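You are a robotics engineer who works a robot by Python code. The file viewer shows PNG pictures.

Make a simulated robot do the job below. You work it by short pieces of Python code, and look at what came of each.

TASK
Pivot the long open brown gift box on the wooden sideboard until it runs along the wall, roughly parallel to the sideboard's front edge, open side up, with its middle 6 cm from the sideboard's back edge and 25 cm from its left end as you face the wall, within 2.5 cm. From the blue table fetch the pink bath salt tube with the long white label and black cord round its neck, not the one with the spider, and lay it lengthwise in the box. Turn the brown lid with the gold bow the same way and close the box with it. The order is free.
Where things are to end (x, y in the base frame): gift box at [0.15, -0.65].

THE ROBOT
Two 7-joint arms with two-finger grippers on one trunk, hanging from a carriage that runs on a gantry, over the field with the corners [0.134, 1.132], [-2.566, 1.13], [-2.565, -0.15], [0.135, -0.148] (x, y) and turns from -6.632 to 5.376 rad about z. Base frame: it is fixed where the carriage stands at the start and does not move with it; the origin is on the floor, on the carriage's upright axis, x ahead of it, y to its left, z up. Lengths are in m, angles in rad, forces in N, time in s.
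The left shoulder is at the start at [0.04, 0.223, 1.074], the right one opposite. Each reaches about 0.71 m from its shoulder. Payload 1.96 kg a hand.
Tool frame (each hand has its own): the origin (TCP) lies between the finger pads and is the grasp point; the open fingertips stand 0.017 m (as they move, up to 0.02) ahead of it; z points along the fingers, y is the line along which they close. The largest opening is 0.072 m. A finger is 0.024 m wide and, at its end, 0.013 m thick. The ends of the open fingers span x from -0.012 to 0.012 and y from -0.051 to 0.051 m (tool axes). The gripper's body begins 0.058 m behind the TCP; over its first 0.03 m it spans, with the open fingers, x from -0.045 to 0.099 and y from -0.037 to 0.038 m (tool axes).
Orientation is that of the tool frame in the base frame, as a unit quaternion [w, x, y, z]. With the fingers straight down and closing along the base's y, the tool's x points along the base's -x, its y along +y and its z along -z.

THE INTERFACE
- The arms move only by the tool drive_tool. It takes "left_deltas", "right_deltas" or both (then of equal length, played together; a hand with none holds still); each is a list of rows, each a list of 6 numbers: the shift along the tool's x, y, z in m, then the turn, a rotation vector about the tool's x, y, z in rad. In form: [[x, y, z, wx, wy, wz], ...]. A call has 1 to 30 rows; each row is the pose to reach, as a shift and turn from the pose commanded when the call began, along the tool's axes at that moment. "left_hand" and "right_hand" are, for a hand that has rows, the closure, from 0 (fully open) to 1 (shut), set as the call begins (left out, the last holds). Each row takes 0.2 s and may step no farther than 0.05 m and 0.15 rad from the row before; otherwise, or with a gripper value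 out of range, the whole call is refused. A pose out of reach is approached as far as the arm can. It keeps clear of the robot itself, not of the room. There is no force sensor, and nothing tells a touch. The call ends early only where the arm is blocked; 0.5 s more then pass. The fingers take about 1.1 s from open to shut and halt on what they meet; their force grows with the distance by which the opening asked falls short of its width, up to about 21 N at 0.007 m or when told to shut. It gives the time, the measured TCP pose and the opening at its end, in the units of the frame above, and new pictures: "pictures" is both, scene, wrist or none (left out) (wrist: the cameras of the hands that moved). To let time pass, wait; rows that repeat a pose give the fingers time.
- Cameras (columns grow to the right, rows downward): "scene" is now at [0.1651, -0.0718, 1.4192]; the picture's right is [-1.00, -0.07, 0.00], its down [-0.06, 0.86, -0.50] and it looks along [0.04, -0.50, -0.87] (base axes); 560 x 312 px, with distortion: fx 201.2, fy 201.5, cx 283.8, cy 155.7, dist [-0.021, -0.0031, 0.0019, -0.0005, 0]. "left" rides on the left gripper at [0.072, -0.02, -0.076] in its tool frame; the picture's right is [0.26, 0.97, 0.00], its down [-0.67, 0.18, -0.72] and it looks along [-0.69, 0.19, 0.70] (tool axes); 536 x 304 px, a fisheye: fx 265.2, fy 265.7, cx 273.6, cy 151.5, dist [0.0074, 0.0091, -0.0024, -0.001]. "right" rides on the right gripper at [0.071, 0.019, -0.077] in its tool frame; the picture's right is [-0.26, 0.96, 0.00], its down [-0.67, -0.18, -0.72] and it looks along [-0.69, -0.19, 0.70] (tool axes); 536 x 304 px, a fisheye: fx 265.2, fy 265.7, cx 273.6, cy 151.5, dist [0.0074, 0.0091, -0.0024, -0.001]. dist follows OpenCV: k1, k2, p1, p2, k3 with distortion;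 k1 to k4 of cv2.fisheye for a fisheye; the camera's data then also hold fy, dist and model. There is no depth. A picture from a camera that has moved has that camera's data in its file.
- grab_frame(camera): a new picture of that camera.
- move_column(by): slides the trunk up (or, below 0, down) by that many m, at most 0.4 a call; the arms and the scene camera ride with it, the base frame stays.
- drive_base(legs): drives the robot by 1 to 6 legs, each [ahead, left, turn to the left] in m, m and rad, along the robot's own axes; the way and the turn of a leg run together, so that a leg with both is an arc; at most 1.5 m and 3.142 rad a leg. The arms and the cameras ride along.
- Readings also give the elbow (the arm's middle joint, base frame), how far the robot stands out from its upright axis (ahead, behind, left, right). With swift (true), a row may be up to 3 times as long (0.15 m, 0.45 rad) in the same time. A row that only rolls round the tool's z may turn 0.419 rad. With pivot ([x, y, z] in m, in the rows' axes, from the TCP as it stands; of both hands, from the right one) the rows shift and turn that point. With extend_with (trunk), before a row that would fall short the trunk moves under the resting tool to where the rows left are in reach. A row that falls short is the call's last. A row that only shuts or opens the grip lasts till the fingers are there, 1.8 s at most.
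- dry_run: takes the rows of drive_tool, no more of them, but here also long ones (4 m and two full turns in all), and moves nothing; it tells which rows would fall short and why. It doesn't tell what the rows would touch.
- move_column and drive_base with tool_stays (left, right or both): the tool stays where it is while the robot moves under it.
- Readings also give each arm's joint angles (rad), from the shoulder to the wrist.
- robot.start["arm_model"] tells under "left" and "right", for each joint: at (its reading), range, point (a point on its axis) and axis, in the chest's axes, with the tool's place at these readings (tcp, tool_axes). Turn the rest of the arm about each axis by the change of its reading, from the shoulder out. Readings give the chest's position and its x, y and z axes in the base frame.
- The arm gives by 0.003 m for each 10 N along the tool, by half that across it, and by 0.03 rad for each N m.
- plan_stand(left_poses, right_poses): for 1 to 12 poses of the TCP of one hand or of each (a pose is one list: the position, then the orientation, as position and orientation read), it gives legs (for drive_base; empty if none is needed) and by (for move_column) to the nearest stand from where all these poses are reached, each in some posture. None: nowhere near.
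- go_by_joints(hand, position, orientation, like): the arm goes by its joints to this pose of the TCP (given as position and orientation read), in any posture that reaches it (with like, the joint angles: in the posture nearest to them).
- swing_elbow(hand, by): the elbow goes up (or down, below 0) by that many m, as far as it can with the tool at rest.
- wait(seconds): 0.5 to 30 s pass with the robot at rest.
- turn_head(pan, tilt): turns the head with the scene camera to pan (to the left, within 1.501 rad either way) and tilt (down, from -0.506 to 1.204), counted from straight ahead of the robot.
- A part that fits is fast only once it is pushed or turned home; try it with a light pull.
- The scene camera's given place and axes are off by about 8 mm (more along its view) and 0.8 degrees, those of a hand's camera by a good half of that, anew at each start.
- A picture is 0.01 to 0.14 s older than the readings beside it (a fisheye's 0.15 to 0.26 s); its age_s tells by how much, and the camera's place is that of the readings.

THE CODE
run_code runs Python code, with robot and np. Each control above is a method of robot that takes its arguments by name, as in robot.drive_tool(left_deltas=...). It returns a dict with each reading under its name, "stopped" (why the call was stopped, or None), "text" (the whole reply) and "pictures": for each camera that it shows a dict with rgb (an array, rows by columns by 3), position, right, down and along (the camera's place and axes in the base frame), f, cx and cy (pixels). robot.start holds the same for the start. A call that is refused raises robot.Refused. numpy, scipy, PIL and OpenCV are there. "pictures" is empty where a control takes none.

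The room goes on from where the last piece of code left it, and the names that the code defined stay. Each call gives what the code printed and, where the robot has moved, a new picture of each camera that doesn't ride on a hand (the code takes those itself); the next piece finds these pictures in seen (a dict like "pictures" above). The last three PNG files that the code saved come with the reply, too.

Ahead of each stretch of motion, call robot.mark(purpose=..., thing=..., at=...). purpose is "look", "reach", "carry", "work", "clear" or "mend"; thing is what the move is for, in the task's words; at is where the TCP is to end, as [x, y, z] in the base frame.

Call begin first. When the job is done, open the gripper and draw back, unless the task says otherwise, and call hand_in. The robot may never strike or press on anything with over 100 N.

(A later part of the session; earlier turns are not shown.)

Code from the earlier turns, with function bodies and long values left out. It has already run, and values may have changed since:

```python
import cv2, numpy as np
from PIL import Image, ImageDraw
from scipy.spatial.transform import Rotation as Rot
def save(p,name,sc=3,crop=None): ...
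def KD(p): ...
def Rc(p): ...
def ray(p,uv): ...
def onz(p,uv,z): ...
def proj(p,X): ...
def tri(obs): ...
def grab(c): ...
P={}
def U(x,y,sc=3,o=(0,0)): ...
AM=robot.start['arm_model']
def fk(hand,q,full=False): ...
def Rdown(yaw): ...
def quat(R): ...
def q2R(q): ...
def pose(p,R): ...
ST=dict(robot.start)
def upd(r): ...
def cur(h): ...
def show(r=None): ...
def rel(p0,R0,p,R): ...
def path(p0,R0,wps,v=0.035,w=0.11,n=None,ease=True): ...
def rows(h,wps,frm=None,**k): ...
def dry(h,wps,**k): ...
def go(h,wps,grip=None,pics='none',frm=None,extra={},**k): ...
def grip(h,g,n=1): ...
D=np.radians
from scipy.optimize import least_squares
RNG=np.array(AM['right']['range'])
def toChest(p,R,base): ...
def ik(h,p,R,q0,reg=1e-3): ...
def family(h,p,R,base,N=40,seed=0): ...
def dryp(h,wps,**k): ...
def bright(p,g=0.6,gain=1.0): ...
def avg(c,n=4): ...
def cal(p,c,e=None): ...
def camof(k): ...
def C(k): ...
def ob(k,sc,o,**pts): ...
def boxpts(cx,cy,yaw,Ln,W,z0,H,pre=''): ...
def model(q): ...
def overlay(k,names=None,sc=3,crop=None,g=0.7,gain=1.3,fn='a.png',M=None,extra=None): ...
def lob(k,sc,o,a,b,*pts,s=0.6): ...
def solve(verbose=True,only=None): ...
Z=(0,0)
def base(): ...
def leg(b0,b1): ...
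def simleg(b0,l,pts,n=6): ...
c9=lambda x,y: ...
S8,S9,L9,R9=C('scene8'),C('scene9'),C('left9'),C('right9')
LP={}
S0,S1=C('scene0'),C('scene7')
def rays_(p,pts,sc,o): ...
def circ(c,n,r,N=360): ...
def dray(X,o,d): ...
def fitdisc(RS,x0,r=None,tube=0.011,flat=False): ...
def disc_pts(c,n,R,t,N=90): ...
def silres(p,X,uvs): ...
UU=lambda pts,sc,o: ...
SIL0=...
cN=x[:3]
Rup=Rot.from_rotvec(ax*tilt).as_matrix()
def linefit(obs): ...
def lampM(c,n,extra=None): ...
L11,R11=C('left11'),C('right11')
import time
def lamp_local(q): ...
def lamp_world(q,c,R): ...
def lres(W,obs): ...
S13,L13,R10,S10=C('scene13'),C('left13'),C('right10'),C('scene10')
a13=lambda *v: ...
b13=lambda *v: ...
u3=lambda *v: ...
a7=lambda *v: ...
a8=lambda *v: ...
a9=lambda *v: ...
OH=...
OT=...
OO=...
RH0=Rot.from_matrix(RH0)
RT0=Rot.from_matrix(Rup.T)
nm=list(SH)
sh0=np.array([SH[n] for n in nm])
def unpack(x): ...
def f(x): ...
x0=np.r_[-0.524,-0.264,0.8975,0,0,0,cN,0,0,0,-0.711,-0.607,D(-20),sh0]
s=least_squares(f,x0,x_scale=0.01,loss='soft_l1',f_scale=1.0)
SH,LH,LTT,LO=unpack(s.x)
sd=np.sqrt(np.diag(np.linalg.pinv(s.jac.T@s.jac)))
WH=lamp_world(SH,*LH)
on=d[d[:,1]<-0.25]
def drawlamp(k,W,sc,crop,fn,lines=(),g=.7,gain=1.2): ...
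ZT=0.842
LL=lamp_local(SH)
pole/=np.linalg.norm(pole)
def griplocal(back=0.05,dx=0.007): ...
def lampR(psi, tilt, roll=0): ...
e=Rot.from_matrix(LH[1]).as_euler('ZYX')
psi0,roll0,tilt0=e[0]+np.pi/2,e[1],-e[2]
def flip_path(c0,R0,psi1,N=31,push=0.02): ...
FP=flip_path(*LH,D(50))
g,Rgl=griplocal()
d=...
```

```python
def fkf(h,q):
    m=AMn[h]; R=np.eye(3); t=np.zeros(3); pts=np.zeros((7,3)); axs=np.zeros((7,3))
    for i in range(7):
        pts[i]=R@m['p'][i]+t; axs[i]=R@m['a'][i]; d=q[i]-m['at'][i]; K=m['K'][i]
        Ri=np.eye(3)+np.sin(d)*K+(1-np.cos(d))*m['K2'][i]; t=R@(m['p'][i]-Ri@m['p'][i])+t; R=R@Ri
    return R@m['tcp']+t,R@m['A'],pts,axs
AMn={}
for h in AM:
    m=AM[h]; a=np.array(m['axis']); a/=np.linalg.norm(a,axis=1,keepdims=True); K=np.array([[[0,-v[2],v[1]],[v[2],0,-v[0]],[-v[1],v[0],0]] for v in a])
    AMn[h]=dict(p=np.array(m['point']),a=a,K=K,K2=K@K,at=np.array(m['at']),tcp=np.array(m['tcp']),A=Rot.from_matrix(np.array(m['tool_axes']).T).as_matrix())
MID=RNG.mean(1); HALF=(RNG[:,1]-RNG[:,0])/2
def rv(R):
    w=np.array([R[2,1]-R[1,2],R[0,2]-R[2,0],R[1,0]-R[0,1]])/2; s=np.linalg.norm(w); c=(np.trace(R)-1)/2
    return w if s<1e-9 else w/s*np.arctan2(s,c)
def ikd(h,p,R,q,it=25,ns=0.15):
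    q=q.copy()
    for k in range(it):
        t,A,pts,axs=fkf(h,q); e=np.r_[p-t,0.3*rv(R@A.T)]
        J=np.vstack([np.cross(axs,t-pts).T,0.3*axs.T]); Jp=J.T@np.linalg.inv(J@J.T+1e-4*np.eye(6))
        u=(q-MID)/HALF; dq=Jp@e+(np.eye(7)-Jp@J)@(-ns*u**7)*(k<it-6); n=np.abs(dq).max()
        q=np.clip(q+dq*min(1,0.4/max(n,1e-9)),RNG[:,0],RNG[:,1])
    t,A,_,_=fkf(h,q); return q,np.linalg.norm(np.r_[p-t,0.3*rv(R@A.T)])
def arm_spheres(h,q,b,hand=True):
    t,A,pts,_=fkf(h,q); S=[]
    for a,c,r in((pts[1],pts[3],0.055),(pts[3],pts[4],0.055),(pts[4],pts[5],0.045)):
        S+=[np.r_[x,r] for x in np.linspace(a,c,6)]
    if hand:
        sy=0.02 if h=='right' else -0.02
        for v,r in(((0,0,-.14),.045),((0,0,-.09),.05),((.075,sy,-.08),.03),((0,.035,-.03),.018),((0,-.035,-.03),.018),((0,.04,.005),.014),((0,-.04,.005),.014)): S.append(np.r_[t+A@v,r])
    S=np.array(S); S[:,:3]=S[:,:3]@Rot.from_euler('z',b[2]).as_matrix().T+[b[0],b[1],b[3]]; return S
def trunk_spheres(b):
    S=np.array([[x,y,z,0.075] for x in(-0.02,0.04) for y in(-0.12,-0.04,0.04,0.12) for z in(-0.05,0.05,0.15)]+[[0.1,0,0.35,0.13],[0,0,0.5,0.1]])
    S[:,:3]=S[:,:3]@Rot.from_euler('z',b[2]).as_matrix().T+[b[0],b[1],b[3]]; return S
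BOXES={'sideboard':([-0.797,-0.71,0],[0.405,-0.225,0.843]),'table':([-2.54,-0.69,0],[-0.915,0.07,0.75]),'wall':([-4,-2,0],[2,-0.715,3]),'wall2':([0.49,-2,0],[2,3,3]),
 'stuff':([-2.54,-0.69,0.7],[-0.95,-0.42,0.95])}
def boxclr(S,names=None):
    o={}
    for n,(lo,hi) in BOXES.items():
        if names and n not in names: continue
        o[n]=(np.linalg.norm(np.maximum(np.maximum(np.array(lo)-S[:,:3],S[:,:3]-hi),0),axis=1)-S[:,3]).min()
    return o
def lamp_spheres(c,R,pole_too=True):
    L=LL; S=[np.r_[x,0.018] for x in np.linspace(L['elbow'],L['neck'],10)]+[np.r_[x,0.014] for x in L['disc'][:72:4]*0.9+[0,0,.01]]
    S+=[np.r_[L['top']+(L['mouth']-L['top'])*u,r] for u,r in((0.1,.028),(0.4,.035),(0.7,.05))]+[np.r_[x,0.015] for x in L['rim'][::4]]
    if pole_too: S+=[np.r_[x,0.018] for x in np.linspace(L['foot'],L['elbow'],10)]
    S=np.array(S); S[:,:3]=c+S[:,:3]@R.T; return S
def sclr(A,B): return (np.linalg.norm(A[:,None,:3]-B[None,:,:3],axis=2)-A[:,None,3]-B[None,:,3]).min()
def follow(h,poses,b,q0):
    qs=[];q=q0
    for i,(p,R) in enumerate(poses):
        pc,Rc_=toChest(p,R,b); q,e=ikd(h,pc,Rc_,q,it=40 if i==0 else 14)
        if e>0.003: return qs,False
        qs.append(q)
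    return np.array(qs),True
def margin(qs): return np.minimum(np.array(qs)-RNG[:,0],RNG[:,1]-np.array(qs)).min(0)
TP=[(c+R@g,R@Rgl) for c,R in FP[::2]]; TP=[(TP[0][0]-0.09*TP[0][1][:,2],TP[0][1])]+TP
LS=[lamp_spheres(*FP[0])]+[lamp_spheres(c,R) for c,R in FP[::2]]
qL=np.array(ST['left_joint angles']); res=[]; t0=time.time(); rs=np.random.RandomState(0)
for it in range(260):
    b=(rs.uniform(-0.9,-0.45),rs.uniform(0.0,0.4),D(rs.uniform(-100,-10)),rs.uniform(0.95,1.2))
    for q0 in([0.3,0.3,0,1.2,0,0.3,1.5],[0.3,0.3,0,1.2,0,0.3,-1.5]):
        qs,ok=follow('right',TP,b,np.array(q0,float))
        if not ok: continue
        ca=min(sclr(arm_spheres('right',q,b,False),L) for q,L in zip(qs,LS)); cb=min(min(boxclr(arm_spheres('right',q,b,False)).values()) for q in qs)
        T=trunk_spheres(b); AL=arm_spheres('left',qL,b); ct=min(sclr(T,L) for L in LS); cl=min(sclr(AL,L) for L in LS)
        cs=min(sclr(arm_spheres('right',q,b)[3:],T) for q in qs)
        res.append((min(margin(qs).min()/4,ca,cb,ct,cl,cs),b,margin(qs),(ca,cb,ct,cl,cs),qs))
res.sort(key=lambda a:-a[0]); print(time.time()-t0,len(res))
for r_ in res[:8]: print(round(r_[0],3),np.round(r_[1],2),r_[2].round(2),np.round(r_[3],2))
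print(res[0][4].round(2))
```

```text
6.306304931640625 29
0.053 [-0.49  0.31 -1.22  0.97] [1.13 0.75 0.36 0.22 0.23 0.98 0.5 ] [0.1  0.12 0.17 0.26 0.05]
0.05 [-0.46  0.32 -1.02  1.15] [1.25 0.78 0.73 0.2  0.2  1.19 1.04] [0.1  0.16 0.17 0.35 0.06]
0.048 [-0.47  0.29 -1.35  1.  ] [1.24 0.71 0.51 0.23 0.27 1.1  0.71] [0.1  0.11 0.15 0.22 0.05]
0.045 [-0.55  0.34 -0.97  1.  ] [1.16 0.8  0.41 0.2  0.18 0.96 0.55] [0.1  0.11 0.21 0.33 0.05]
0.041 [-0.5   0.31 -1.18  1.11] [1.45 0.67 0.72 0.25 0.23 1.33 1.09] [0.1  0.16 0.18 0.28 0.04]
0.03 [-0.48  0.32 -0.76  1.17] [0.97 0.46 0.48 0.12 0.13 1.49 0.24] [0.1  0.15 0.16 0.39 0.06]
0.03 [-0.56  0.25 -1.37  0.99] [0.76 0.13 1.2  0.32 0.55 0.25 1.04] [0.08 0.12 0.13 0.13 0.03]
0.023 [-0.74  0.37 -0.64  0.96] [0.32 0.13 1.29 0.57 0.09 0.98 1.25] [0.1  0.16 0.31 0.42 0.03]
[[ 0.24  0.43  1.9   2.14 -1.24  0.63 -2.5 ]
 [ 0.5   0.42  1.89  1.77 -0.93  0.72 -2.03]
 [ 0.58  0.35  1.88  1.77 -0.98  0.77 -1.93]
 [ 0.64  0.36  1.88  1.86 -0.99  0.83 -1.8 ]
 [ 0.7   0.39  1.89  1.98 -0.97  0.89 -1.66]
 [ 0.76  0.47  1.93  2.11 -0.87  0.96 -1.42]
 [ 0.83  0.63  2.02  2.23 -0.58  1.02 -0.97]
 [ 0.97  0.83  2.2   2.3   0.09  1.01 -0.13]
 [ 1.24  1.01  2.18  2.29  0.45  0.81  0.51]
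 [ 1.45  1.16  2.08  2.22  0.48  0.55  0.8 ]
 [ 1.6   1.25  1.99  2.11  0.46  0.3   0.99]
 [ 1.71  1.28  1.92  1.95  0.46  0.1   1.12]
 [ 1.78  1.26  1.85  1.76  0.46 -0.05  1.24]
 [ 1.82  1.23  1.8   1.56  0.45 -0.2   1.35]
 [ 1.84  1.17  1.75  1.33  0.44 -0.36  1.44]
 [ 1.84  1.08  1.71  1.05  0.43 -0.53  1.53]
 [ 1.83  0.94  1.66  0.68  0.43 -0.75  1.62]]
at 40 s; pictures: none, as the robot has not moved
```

```python
def evalstand(b,q0=np.array([0.3,0.4,1.8,2.0,-1.0,0.6,-2.3])):
    qs,ok=follow('right',TP,b,q0)
    if not ok: return (-1,b,None,None,None)
    AS=[arm_spheres('right',q,b) for q in qs]
    ca=min(sclr(a[:18],L) for a,L in zip(AS,LS)); cb=min(min(boxclr(a[:18]).values()) for a in AS)
    T=trunk_spheres(b); AL=arm_spheres('left',qL,b); ct=min(sclr(T,L) for L in LS); cl=min(sclr(AL,L) for L in LS); cs=min(sclr(a[3:],T) for a in AS)
    return (min(margin(qs).min()/4,ca,cb,ct,cl,cs+0.02,(qs[:,3].min()-0.6)/2),b,margin(qs),(ca,cb,ct,cl,cs),qs)
best=evalstand((-0.48,0.31,-1.15,1.1))
for it in range(250):
    b=tuple(np.array(best[1])+rs.randn(4)*[0.02,0.02,0.06,0.025]); r_=evalstand(b)
    if r_[0]>best[0]: best=r_
print(round(best[0],3),np.round(best[1],3),best[2].round(2),np.round(best[3],2)); print(best[4].round(2))
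```

```text
0.072 [-0.534  0.363 -0.992  1.093] [1.41 0.76 0.68 0.34 0.29 1.27 1.1 ] [0.1  0.15 0.23 0.37 0.05]
[[ 0.26  0.47  1.86  1.56 -1.17  0.48 -1.91]
 [ 0.48  0.37  1.87  1.14 -0.89  0.46 -1.57]
 [ 0.54  0.36  1.86  1.21 -0.93  0.52 -1.47]
 [ 0.57  0.41  1.85  1.37 -0.95  0.57 -1.38]
 [ 0.6   0.5   1.84  1.56 -0.96  0.61 -1.28]
 [ 0.63  0.61  1.85  1.75 -0.95  0.65 -1.14]
 [ 0.67  0.76  1.86  1.93 -0.9   0.67 -0.94]
 [ 0.75  0.95  1.87  2.08 -0.75  0.71 -0.6 ]
 [ 0.87  1.17  1.88  2.17 -0.5   0.68 -0.14]
 [ 1.02  1.36  1.88  2.17 -0.27  0.54  0.31]
 [ 1.15  1.49  1.86  2.11 -0.13  0.34  0.64]
 [ 1.26  1.54  1.84  1.99 -0.04  0.16  0.89]
 [ 1.35  1.53  1.81  1.83  0.02  0.    1.09]
 [ 1.41  1.5   1.77  1.64  0.04 -0.16  1.26]
 [ 1.45  1.44  1.73  1.41  0.04 -0.33  1.42]
 [ 1.46  1.35  1.69  1.13  0.02 -0.51  1.59]
 [ 1.43  1.19  1.69  0.75 -0.02 -0.74  1.76]]
at 40 s; pictures: none, as the robot has not moved
```

```python
def b4(): return np.r_[base(),ST['chest position'][2]]
def legpose(b0,l,t):
    th=l[2]*t; V=np.eye(2) if abs(th)<1e-6 else np.array([[np.sin(th),-(1-np.cos(th))],[1-np.cos(th),np.sin(th)]])/th
    c,s=np.cos(b0[2]),np.sin(b0[2]); return np.r_[b0[:2]+np.array([[c,-s],[s,c]])@V@np.array(l[:2])*t,b0[2]+th,b0[3]]
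def checklegs(legs,lamp,b0=None,skip=()):
    b0=b4() if b0 is None else np.array(b0); out={}
    for l in legs:
        for t in np.linspace(0,1,25):
            b=legpose(b0,l,t)
            for nme,S in [('trunk',trunk_spheres(b))]+[(h,arm_spheres(h,np.array(ST[h+'_joint angles']),b)) for h in('left','right') if h not in skip]:
                for k,v in dict(boxclr(S),lamp=sclr(S,lamp)).items(): out[nme,k]=min(out.get((nme,k),9),v)
        b0=b
    print('end',b0,{k:round(float(v),3) for k,v in sorted(out.items(),key=lambda a:a[1])[:5]}); return min(out.values())
def checkjoints(h,q0,q1,b,lamp):
    for t in np.linspace(0,1,9):
        q=q0+(q1-q0)*t; S=arm_spheres(h,q,b); p=fkf(h,q)[0]@Rot.from_euler('z',b[2]).as_matrix().T+[b[0],b[1],b[3]]
        print(p.round(2),'lamp %.2f'%sclr(S,lamp),'box %.2f'%min(boxclr(S).values()),'trunk %.2f'%sclr(S[3:],trunk_spheres(b)))
LAMP=lamp_spheres(*LH); A=np.array([-0.53,0.34,D(-57),1.09])
l=leg(base(),A[:3]); print(l); checklegs([l],LAMP)
g0=LH[0]+LH[1]@g; Rt0=LH[1]@Rgl
for back in(0.12,0.16):
    pp=g0-back*Rt0[:,2]; q1,e=ikd('right',*toChest(pp,Rt0,A),best[4][0],40); print(pp,q1,e)
    checkjoints('right',np.array(ST['right_joint angles']),q1,A,LAMP)
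```

```text
[-0.21682517162366355, 0.04558092716424407, 0.5771586525821293]
end [-0.53    0.34   -0.9948  1.2036] {('left', 'sideboard'): 0.219, ('trunk', 'lamp'): 0.271, ('right', 'lamp'): 0.309, ('right', 'stuff'): 0.343, ('trunk', 'sideboard'): 0.362}
[-0.4558 -0.0678  0.7484] [ 0.0441  0.4377  1.9754  1.7496 -1.2318  0.349  -2.1366] 2.7563687355483103e-16
[-0.66 -0.12  1.12] lamp 0.21 box 0.27 trunk -0.02
[-0.54 -0.1   0.98] lamp 0.05 box 0.14 trunk 0.01
[-0.45  0.    0.88] lamp 0.07 box 0.15 trunk 0.05
[-0.38  0.13  0.86] lamp 0.07 box 0.14 trunk 0.06
[-0.32  0.2   0.9 ] lamp 0.11 box 0.19 trunk 0.07
[-0.28  0.18  0.94] lamp 0.11 box 0.18 trunk 0.06
[-0.27  0.09  0.93] lamp 0.15 box 0.19 trunk 0.05
[-0.33 -0.01  0.86] lamp 0.15 box 0.18 trunk 0.05
[-0.46 -0.07  0.75] lamp 0.08 box 0.13 trunk 0.05
[-0.4726 -0.0325  0.7567] [-0.1258  0.4175  2.0382  1.8827 -1.2422  0.239  -2.2713] 3.054765729231135e-16
[-0.66 -0.12  1.12] lamp 0.21 box 0.27 trunk -0.02
[-0.54 -0.09  0.97] lamp 0.05 box 0.14 trunk 0.02
[-0.46  0.03  0.87] lamp 0.06 box 0.15 trunk 0.05
[-0.4   0.16  0.86] lamp 0.09 box 0.15 trunk 0.06
[-0.34  0.23  0.91] lamp 0.12 box 0.20 trunk 0.06
[-0.3   0.21  0.96] lamp 0.12 box 0.18 trunk 0.05
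[-0.29  0.12  0.95] lamp 0.18 box 0.21 trunk 0.05
[-0.35  0.02  0.87] lamp 0.17 box 0.17 trunk 0.05
[-0.47 -0.03  0.76] lamp 0.12 box 0.13 trunk 0.05
at 40 s; pictures: none, as the robot has not moved
```

```python
robot.mark(purpose='mend',thing='toppled desk lamp',at=[float(a) for a in g0])
r=upd(robot.drive_base(legs=[l])); show()
for c in('scene','left','right'): P[c+'14']=avg(c,3)
drawlamp('scene14',WH,3,None,'a.png'); drawlamp('right14',WH,3,None,'b.png')
bA=b4()
for tgt in([-0.43,0.02,0.97],[-0.45,0.0,0.95],[-0.42,0.05,0.95]):
    q1,e=ikd('right',*toChest(tgt,Rt0,bA),best[4][0],40); print(tgt,q1,e)
    checkjoints('right',np.array(ST['right_joint angles']),q1,bA,LAMP)
```

```text
t 42.1 stopped None base [-0.531, 0.3429, -0.994] chest [-0.5311, 0.3396, 1.2027]
left [-0.0212  0.3144  1.0802] yaw 43.5 z [ 0.0007 -0.0019 -1.    ] w 0.072 q [2.967, 1.068, 0.246, 1.927, 1.426, -0.475, -2.461] elb [-0.107, 0.5113, 1.3309]
right [-0.6575 -0.1232  1.232 ] yaw 122.9 z [ 0.0147  0.0102 -0.9998] w 0.0321 q [2.941, -0.105, -0.775, 1.77, -0.735, -1.23, -0.052] elb [-0.6516, 0.1277, 1.4531]
[-0.43, 0.02, 0.97] [-0.2687  0.0771  2.058   2.2188 -1.2572  0.1717 -2.9086] 3.610605404106612e-16
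[-0.66 -0.12  1.23] lamp 0.31 box 0.38 trunk -0.02
[-0.55 -0.07  1.08] lamp 0.14 box 0.23 trunk 0.01
[-0.48  0.07  0.97] lamp 0.15 box 0.24 trunk 0.04
[-0.44  0.24  0.97] lamp 0.17 box 0.25 trunk 0.06
[-0.4   0.33  1.06] lamp 0.20 box 0.29 trunk -0.01
[-0.36  0.31  1.16] lamp 0.18 box 0.26 trunk -0.04
[-0.32  0.21  1.18] lamp 0.23 box 0.28 trunk 0.01
[-0.34  0.09  1.11] lamp 0.30 box 0.27 trunk 0.01
[-0.43  0.02  0.97] lamp 0.18 box 0.24 trunk 0.02
[-0.45, 0.0, 0.95] [-0.2417  0.2169  2.0893  2.2025 -1.2535  0.2221 -2.7569] 2.97881421739109e-16
[-0.66 -0.12  1.23] lamp 0.31 box 0.38 trunk -0.02
[-0.54 -0.08  1.08] lamp 0.14 box 0.23 trunk 0.01
[-0.47  0.07  0.98] lamp 0.15 box 0.24 trunk 0.04
[-0.43  0.22  0.98] lamp 0.16 box 0.24 trunk 0.06
[-0.39  0.31  1.06] lamp 0.19 box 0.29 trunk 0.00
[-0.34  0.28  1.14] lamp 0.17 box 0.25 trunk -0.01
[-0.32  0.18  1.15] lamp 0.21 box 0.27 trunk 0.03
[-0.35  0.06  1.07] lamp 0.27 box 0.25 trunk 0.03
[-0.45  0.    0.95] lamp 0.16 box 0.21 trunk 0.03
[-0.42, 0.05, 0.95] [-0.3258  0.0314  2.0094  2.1075 -1.2528  0.0582 -2.8445] 2.0087515675961137e-16
[-0.66 -0.12  1.23] lamp 0.31 box 0.38 trunk -0.02
[-0.55 -0.08  1.08] lamp 0.14 box 0.23 trunk 0.01
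[-0.48  0.07  0.97] lamp 0.14 box 0.24 trunk 0.04
[-0.45  0.23  0.96] lamp 0.16 box 0.24 trunk 0.06
[-0.41  0.34  1.05] lamp 0.20 box 0.29 trunk 0.00
[-0.36  0.33  1.14] lamp 0.19 box 0.27 trunk -0.05
[-0.32  0.23  1.17] lamp 0.24 box 0.30 trunk -0.00
[-0.33  0.11  1.09] lamp 0.32 box 0.28 trunk 0.01
[-0.42  0.05  0.95] lamp 0.21 box 0.26 trunk 0.01
at 42 s; pictures: scene, a.png, b.png
```

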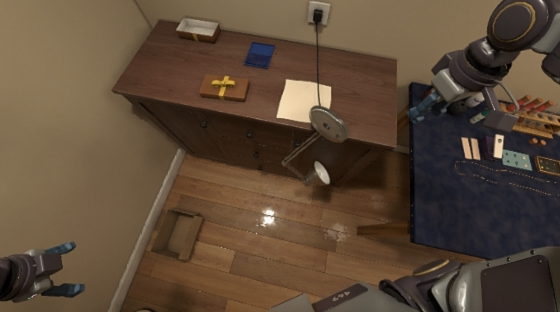

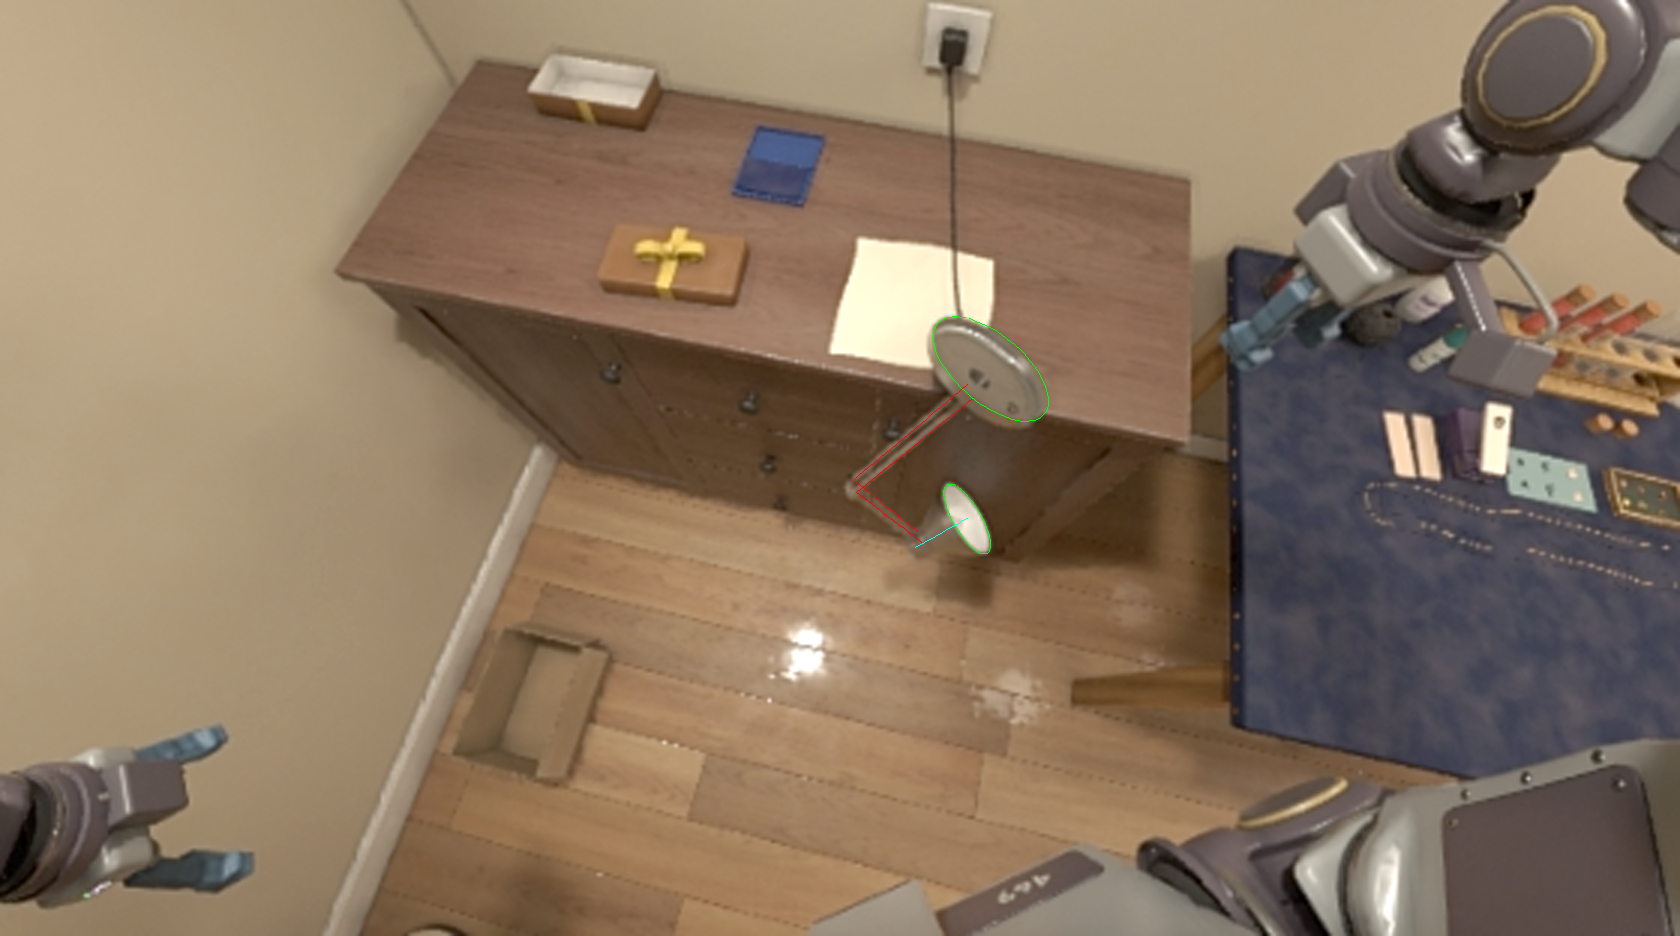

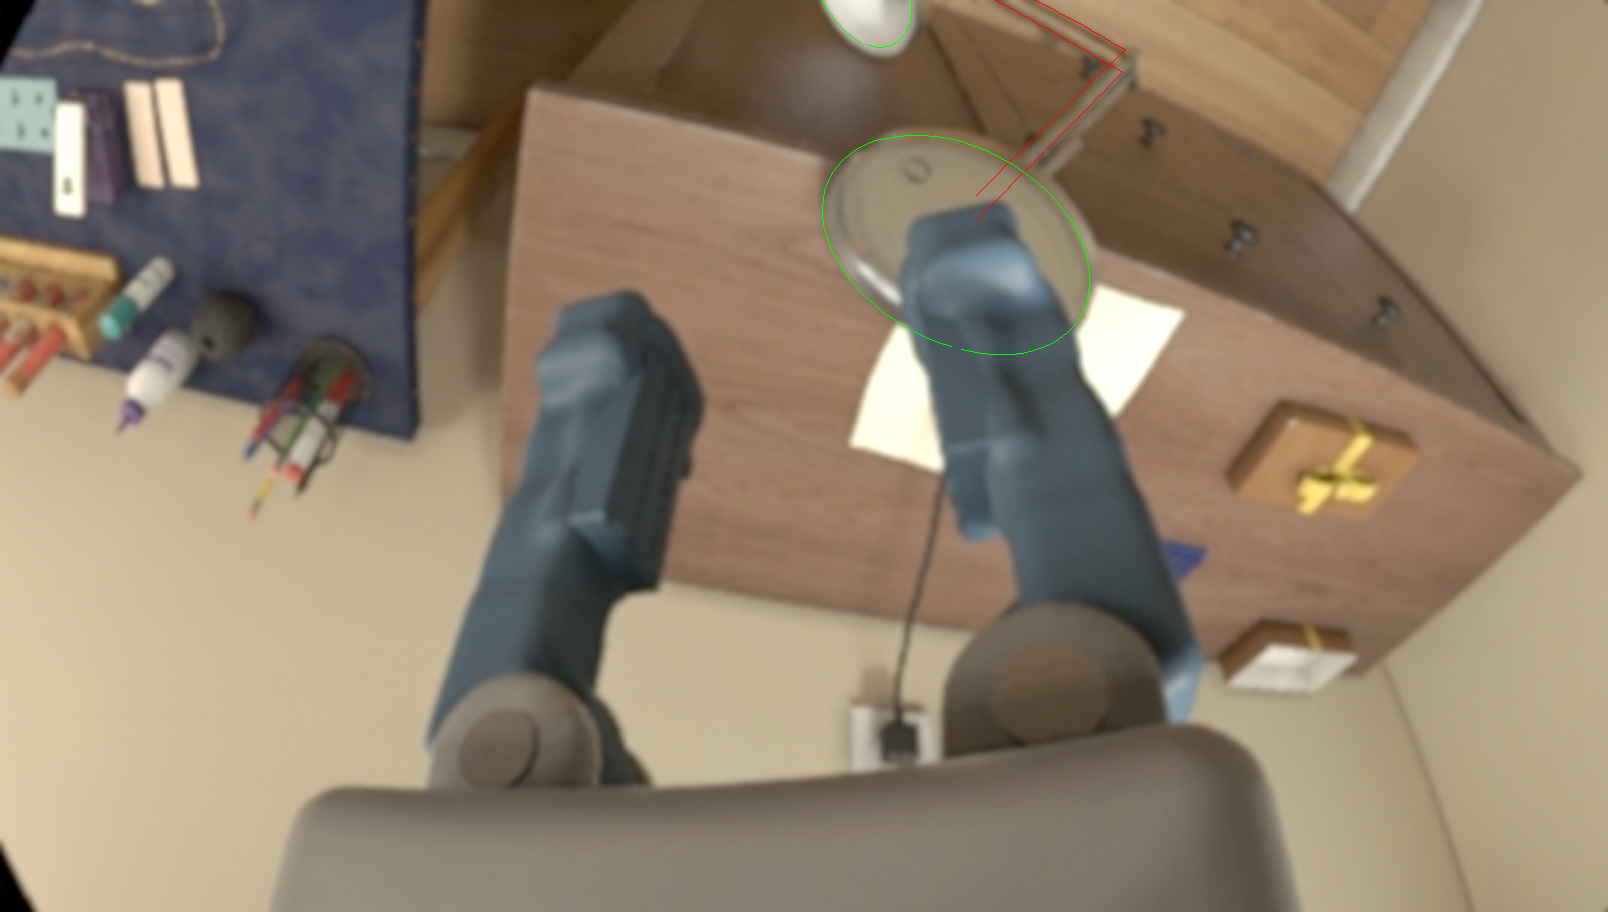

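```python
tgt=np.array([-0.46,-0.01,0.92]); q1,e=ikd('right',*toChest(tgt,Rt0,bA),best[4][0],40); print(q1,e)
try:
    r=upd(robot.go_by_joints(hand='right',position=[float(a) for a in tgt],orientation=quat(Rt0),like=[float(a) for a in q1])); print(r['text'][:300])
except robot.Refused as ex: print('refused',ex)
show()
for c in('scene','right'): P[c+'15']=avg(c,3)
drawlamp('scene15',WH,3,None,'a.png'); drawlamp('right15',WH,3,None,'b.png')
```

```text
[-0.2129  0.3091  2.0828  2.1019 -1.2507  0.2255 -2.5753] 1.9062843711015804e-16
time: 46.9
left_position: [-0.0219, 0.3148, 1.0803]
left_orientation: [0.001, 0.929, 0.371, 0.0]
left_width: 0.072
left_joint angles: [2.967, 1.068, 0.246, 1.927, 1.428, -0.475, -2.463]
left_elbow: [-0.1066, 0.5095, 1.3278]
right_position: [-0.4594, -0.0099, 0.92]
right_orientation: [0.617, 0.624, 0
t 46.9 stopped None base [-0.5311, 0.3433, -0.994] chest [-0.5313, 0.34, 1.2024]
left [-0.0219  0.3148  1.0803] yaw 43.5 z [ 0.0007 -0.0019 -1.    ] w 0.072 q [2.967, 1.068, 0.246, 1.927, 1.428, -0.475, -2.463] elb [-0.1066, 0.5095, 1.3278]
right [-0.4594 -0.0099  0.92  ] yaw 38.5 z [ 0.4216 -0.8823 -0.2093] w 0.0321 q [-0.208, 0.314, 2.08, 2.101, -1.253, 0.232, -2.569] elb [-0.7673, 0.1872, 0.95]
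at 47 s; pictures: scene, a.png, b.png
```

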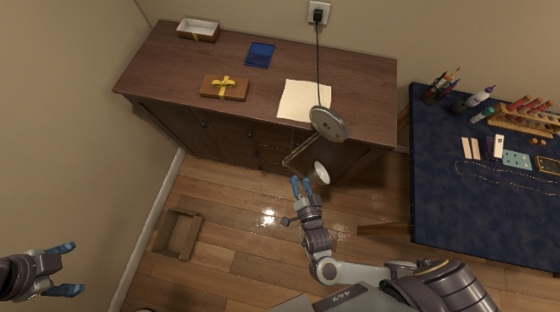

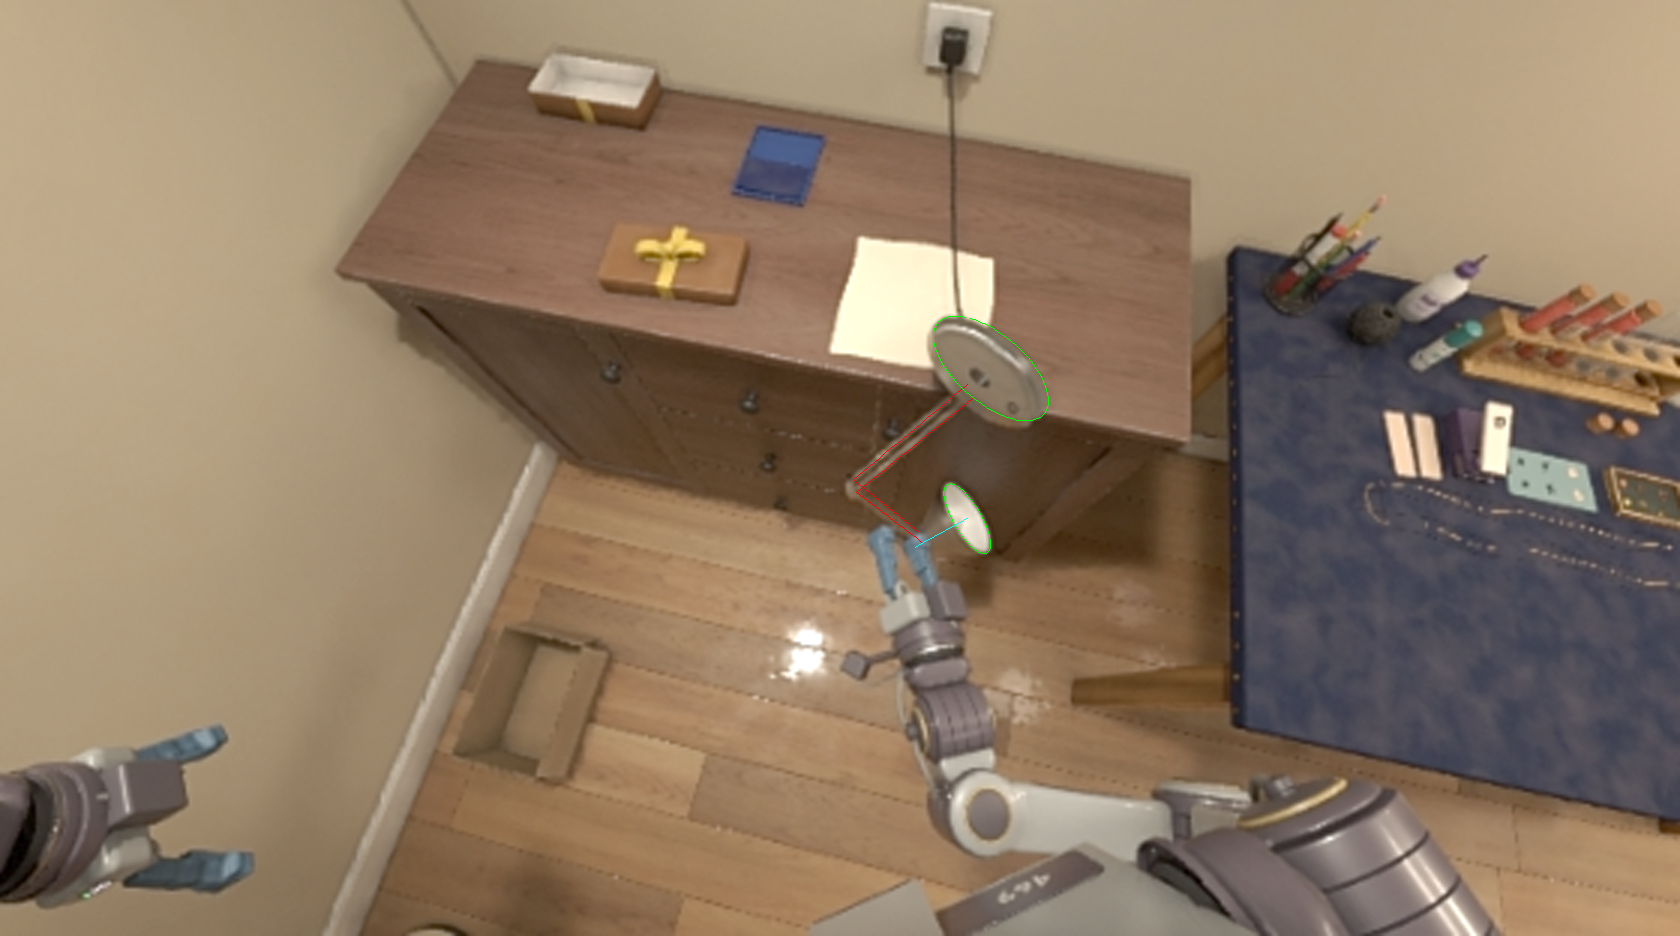

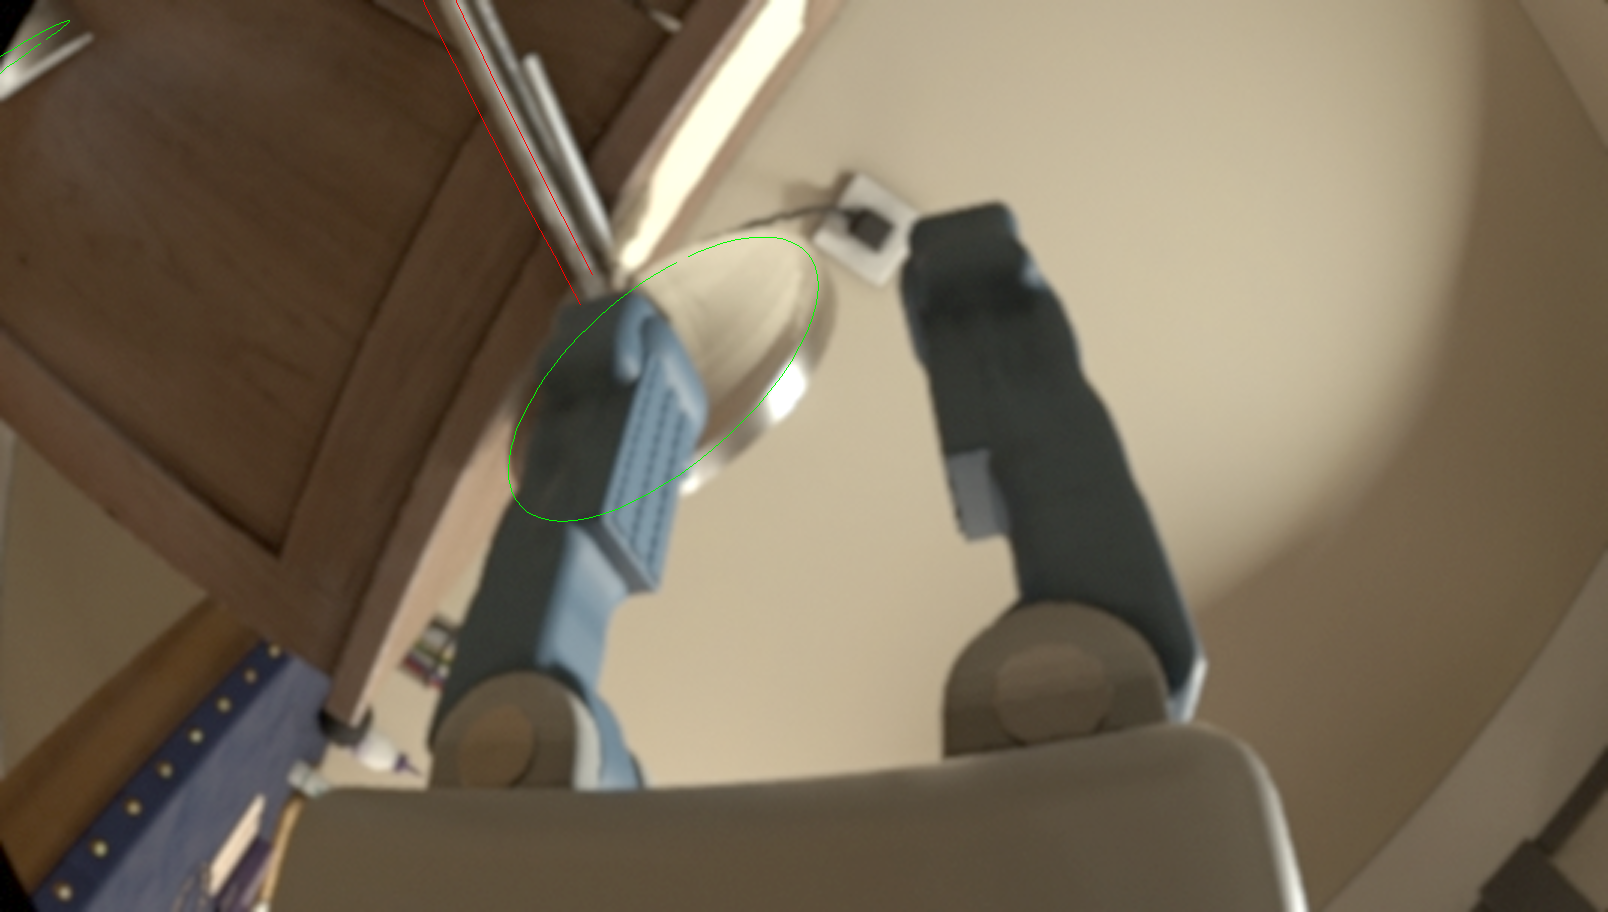

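```python
r=upd(robot.move_column(by=-0.112))
P['right16']=avg('right',3)
pp=g0-0.08*Rt0[:,2]
dryp('right',[(pp,Rt0)],v=0.025)
p0,R0=cur('right')
allp=[(pp,Rt0)]+TP[1:]
for n in (9,len(allp)): dry('right',allp[:n])
r=go('right',[(pp,Rt0)],grip=0.15,v=0.025); show()
for c in('scene','right','left'): P[c+'17']=avg(c,4)
drawlamp('right16',WH,3,None,'a.png'); drawlamp('right17',WH,3,None,'b.png'); drawlamp('scene17',WH,7,(250,80,380,240),'c.png')
```

```text
6 every row is in reach
every row is in reach
every row is in reach
t 50.4 stopped None base [-0.5311, 0.3433, -0.994] chest [-0.5318, 0.341, 1.0913]
left [-0.0219  0.3146  0.9682] yaw 43.5 z [ 0.0019  0.0007 -1.    ] w 0.072 q [2.965, 1.068, 0.248, 1.925, 1.428, -0.473, -2.463] elb [-0.1078, 0.5105, 1.2175]
right [-0.4389 -0.1027  0.7407] yaw 38.1 z [ 0.4161 -0.8856 -0.2064] w 0.0608 q [0.037, 0.347, 2.18, 1.62, -1.019, 0.3, -2.103] elb [-0.7399, 0.126, 0.8402]
at 50 s; pictures: scene, a.png, b.png, c.png
```

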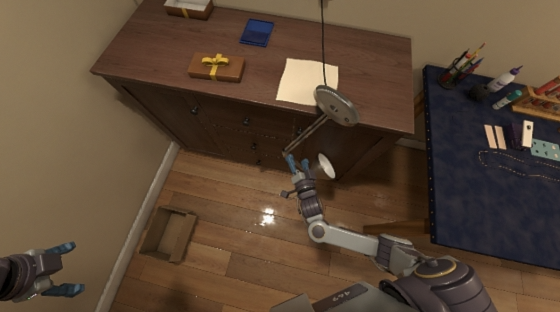

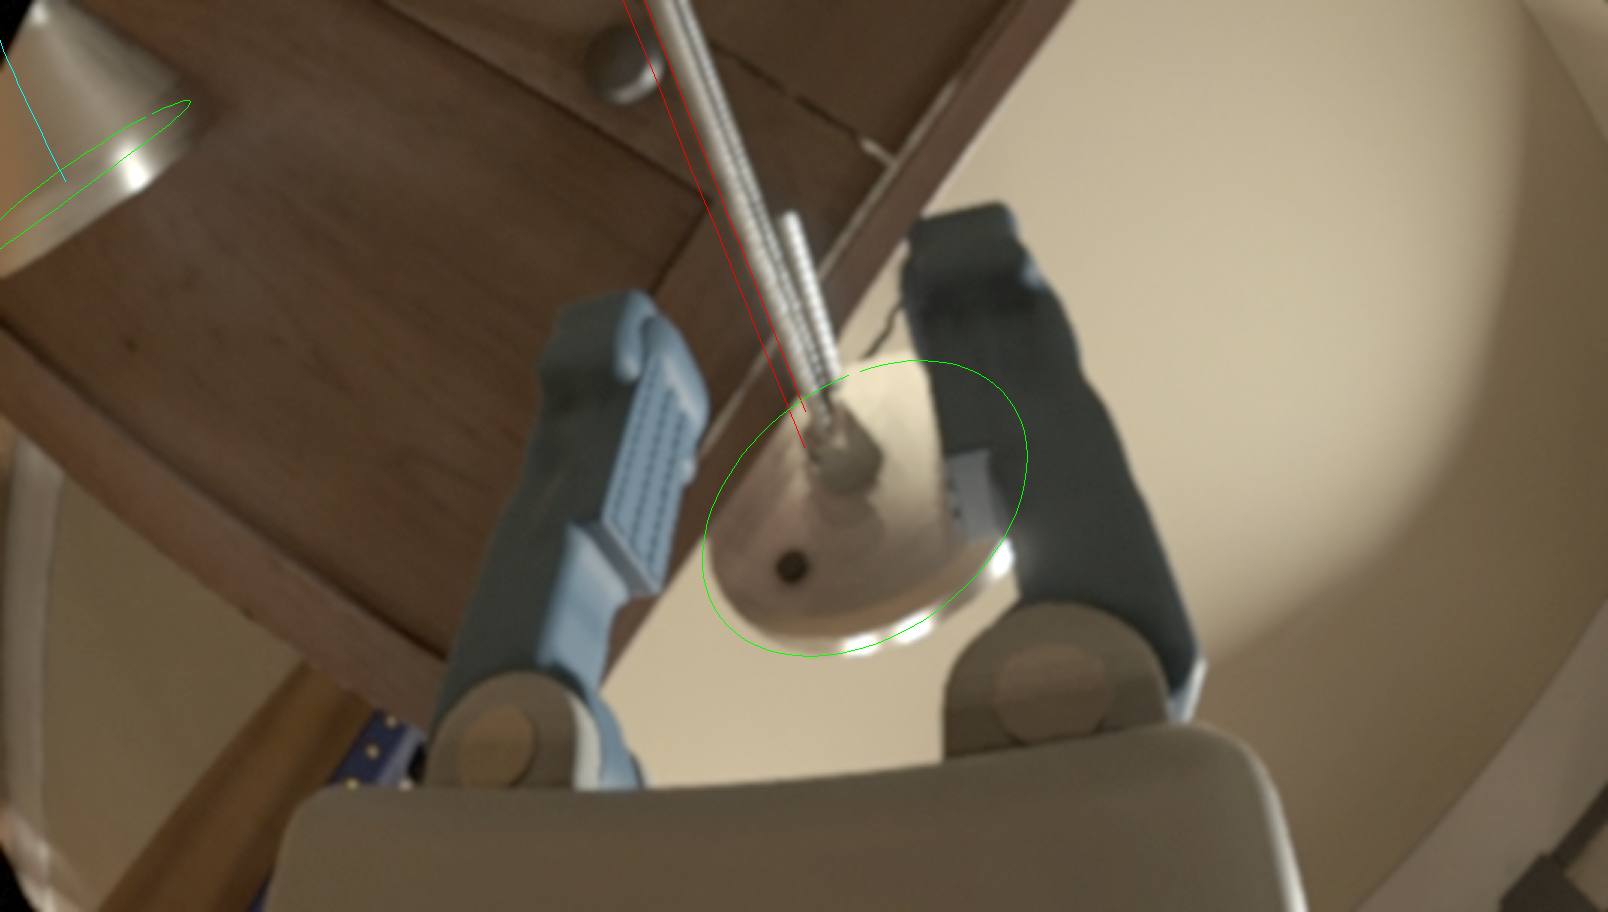

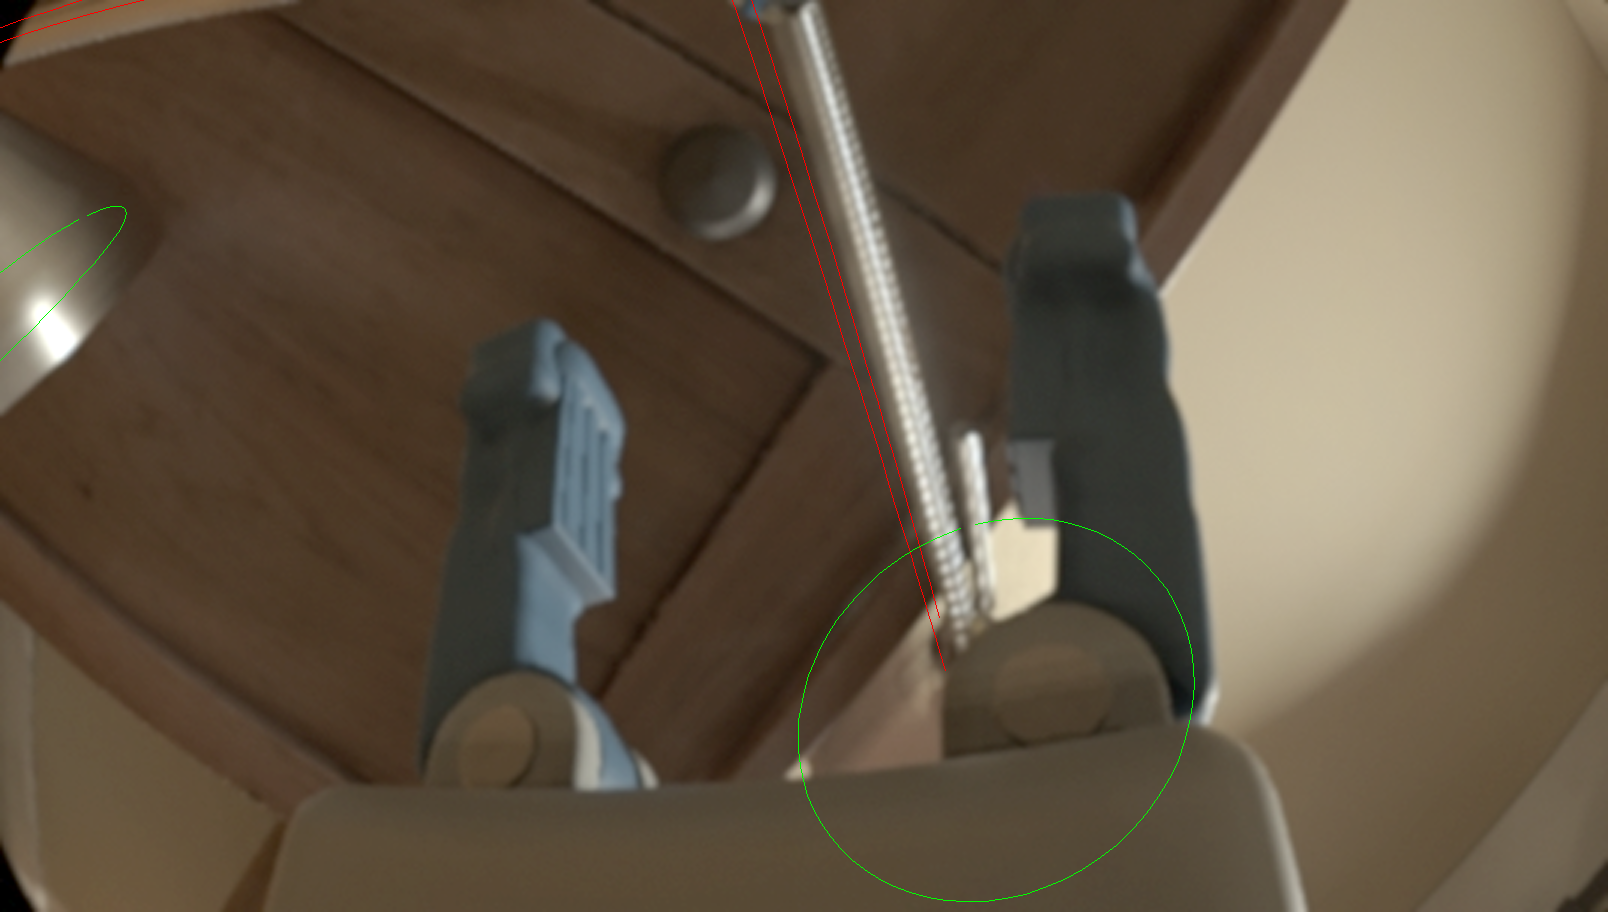

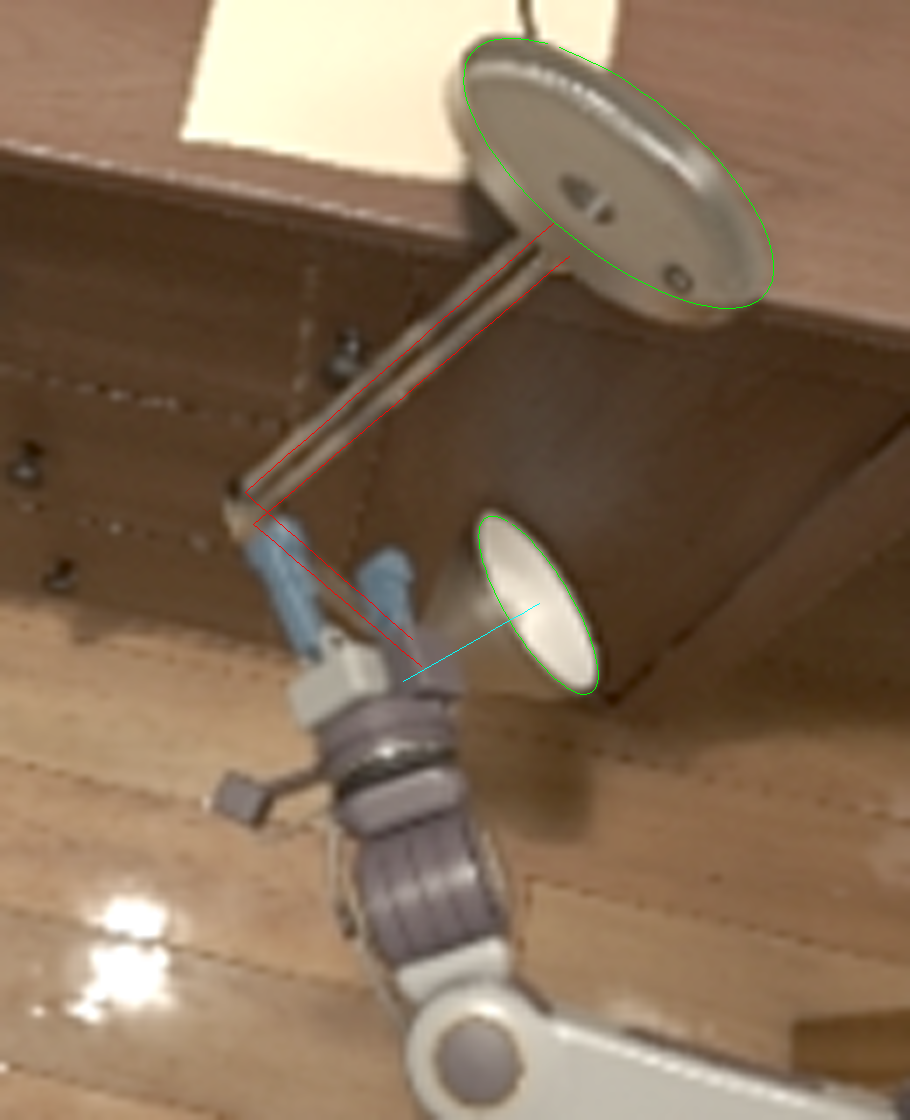

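```python
def mosaic(items,fn,sc=10,g=.55,gain=1.3):
    ims=[]
    for k,cr in items:
        im=bright(P[k],g,gain)[cr[1]:cr[3],cr[0]:cr[2]]; ims.append(cv2.resize(im,None,fx=sc,fy=sc,interpolation=cv2.INTER_CUBIC))
    Image.fromarray(np.hstack(ims)).save(fn)
mosaic([('right17',(145,100,220,210)),('right17',(320,55,395,165))],'a.png')
mosaic([('right17',(320,130,395,200)),('right16',(295,130,370,200))],'b.png')
mosaic([('right16',(170,90,245,210)),('right0',(135,100,210,220))],'c.png')
```

```text
at 50 s; pictures: a.png, b.png, c.png
```

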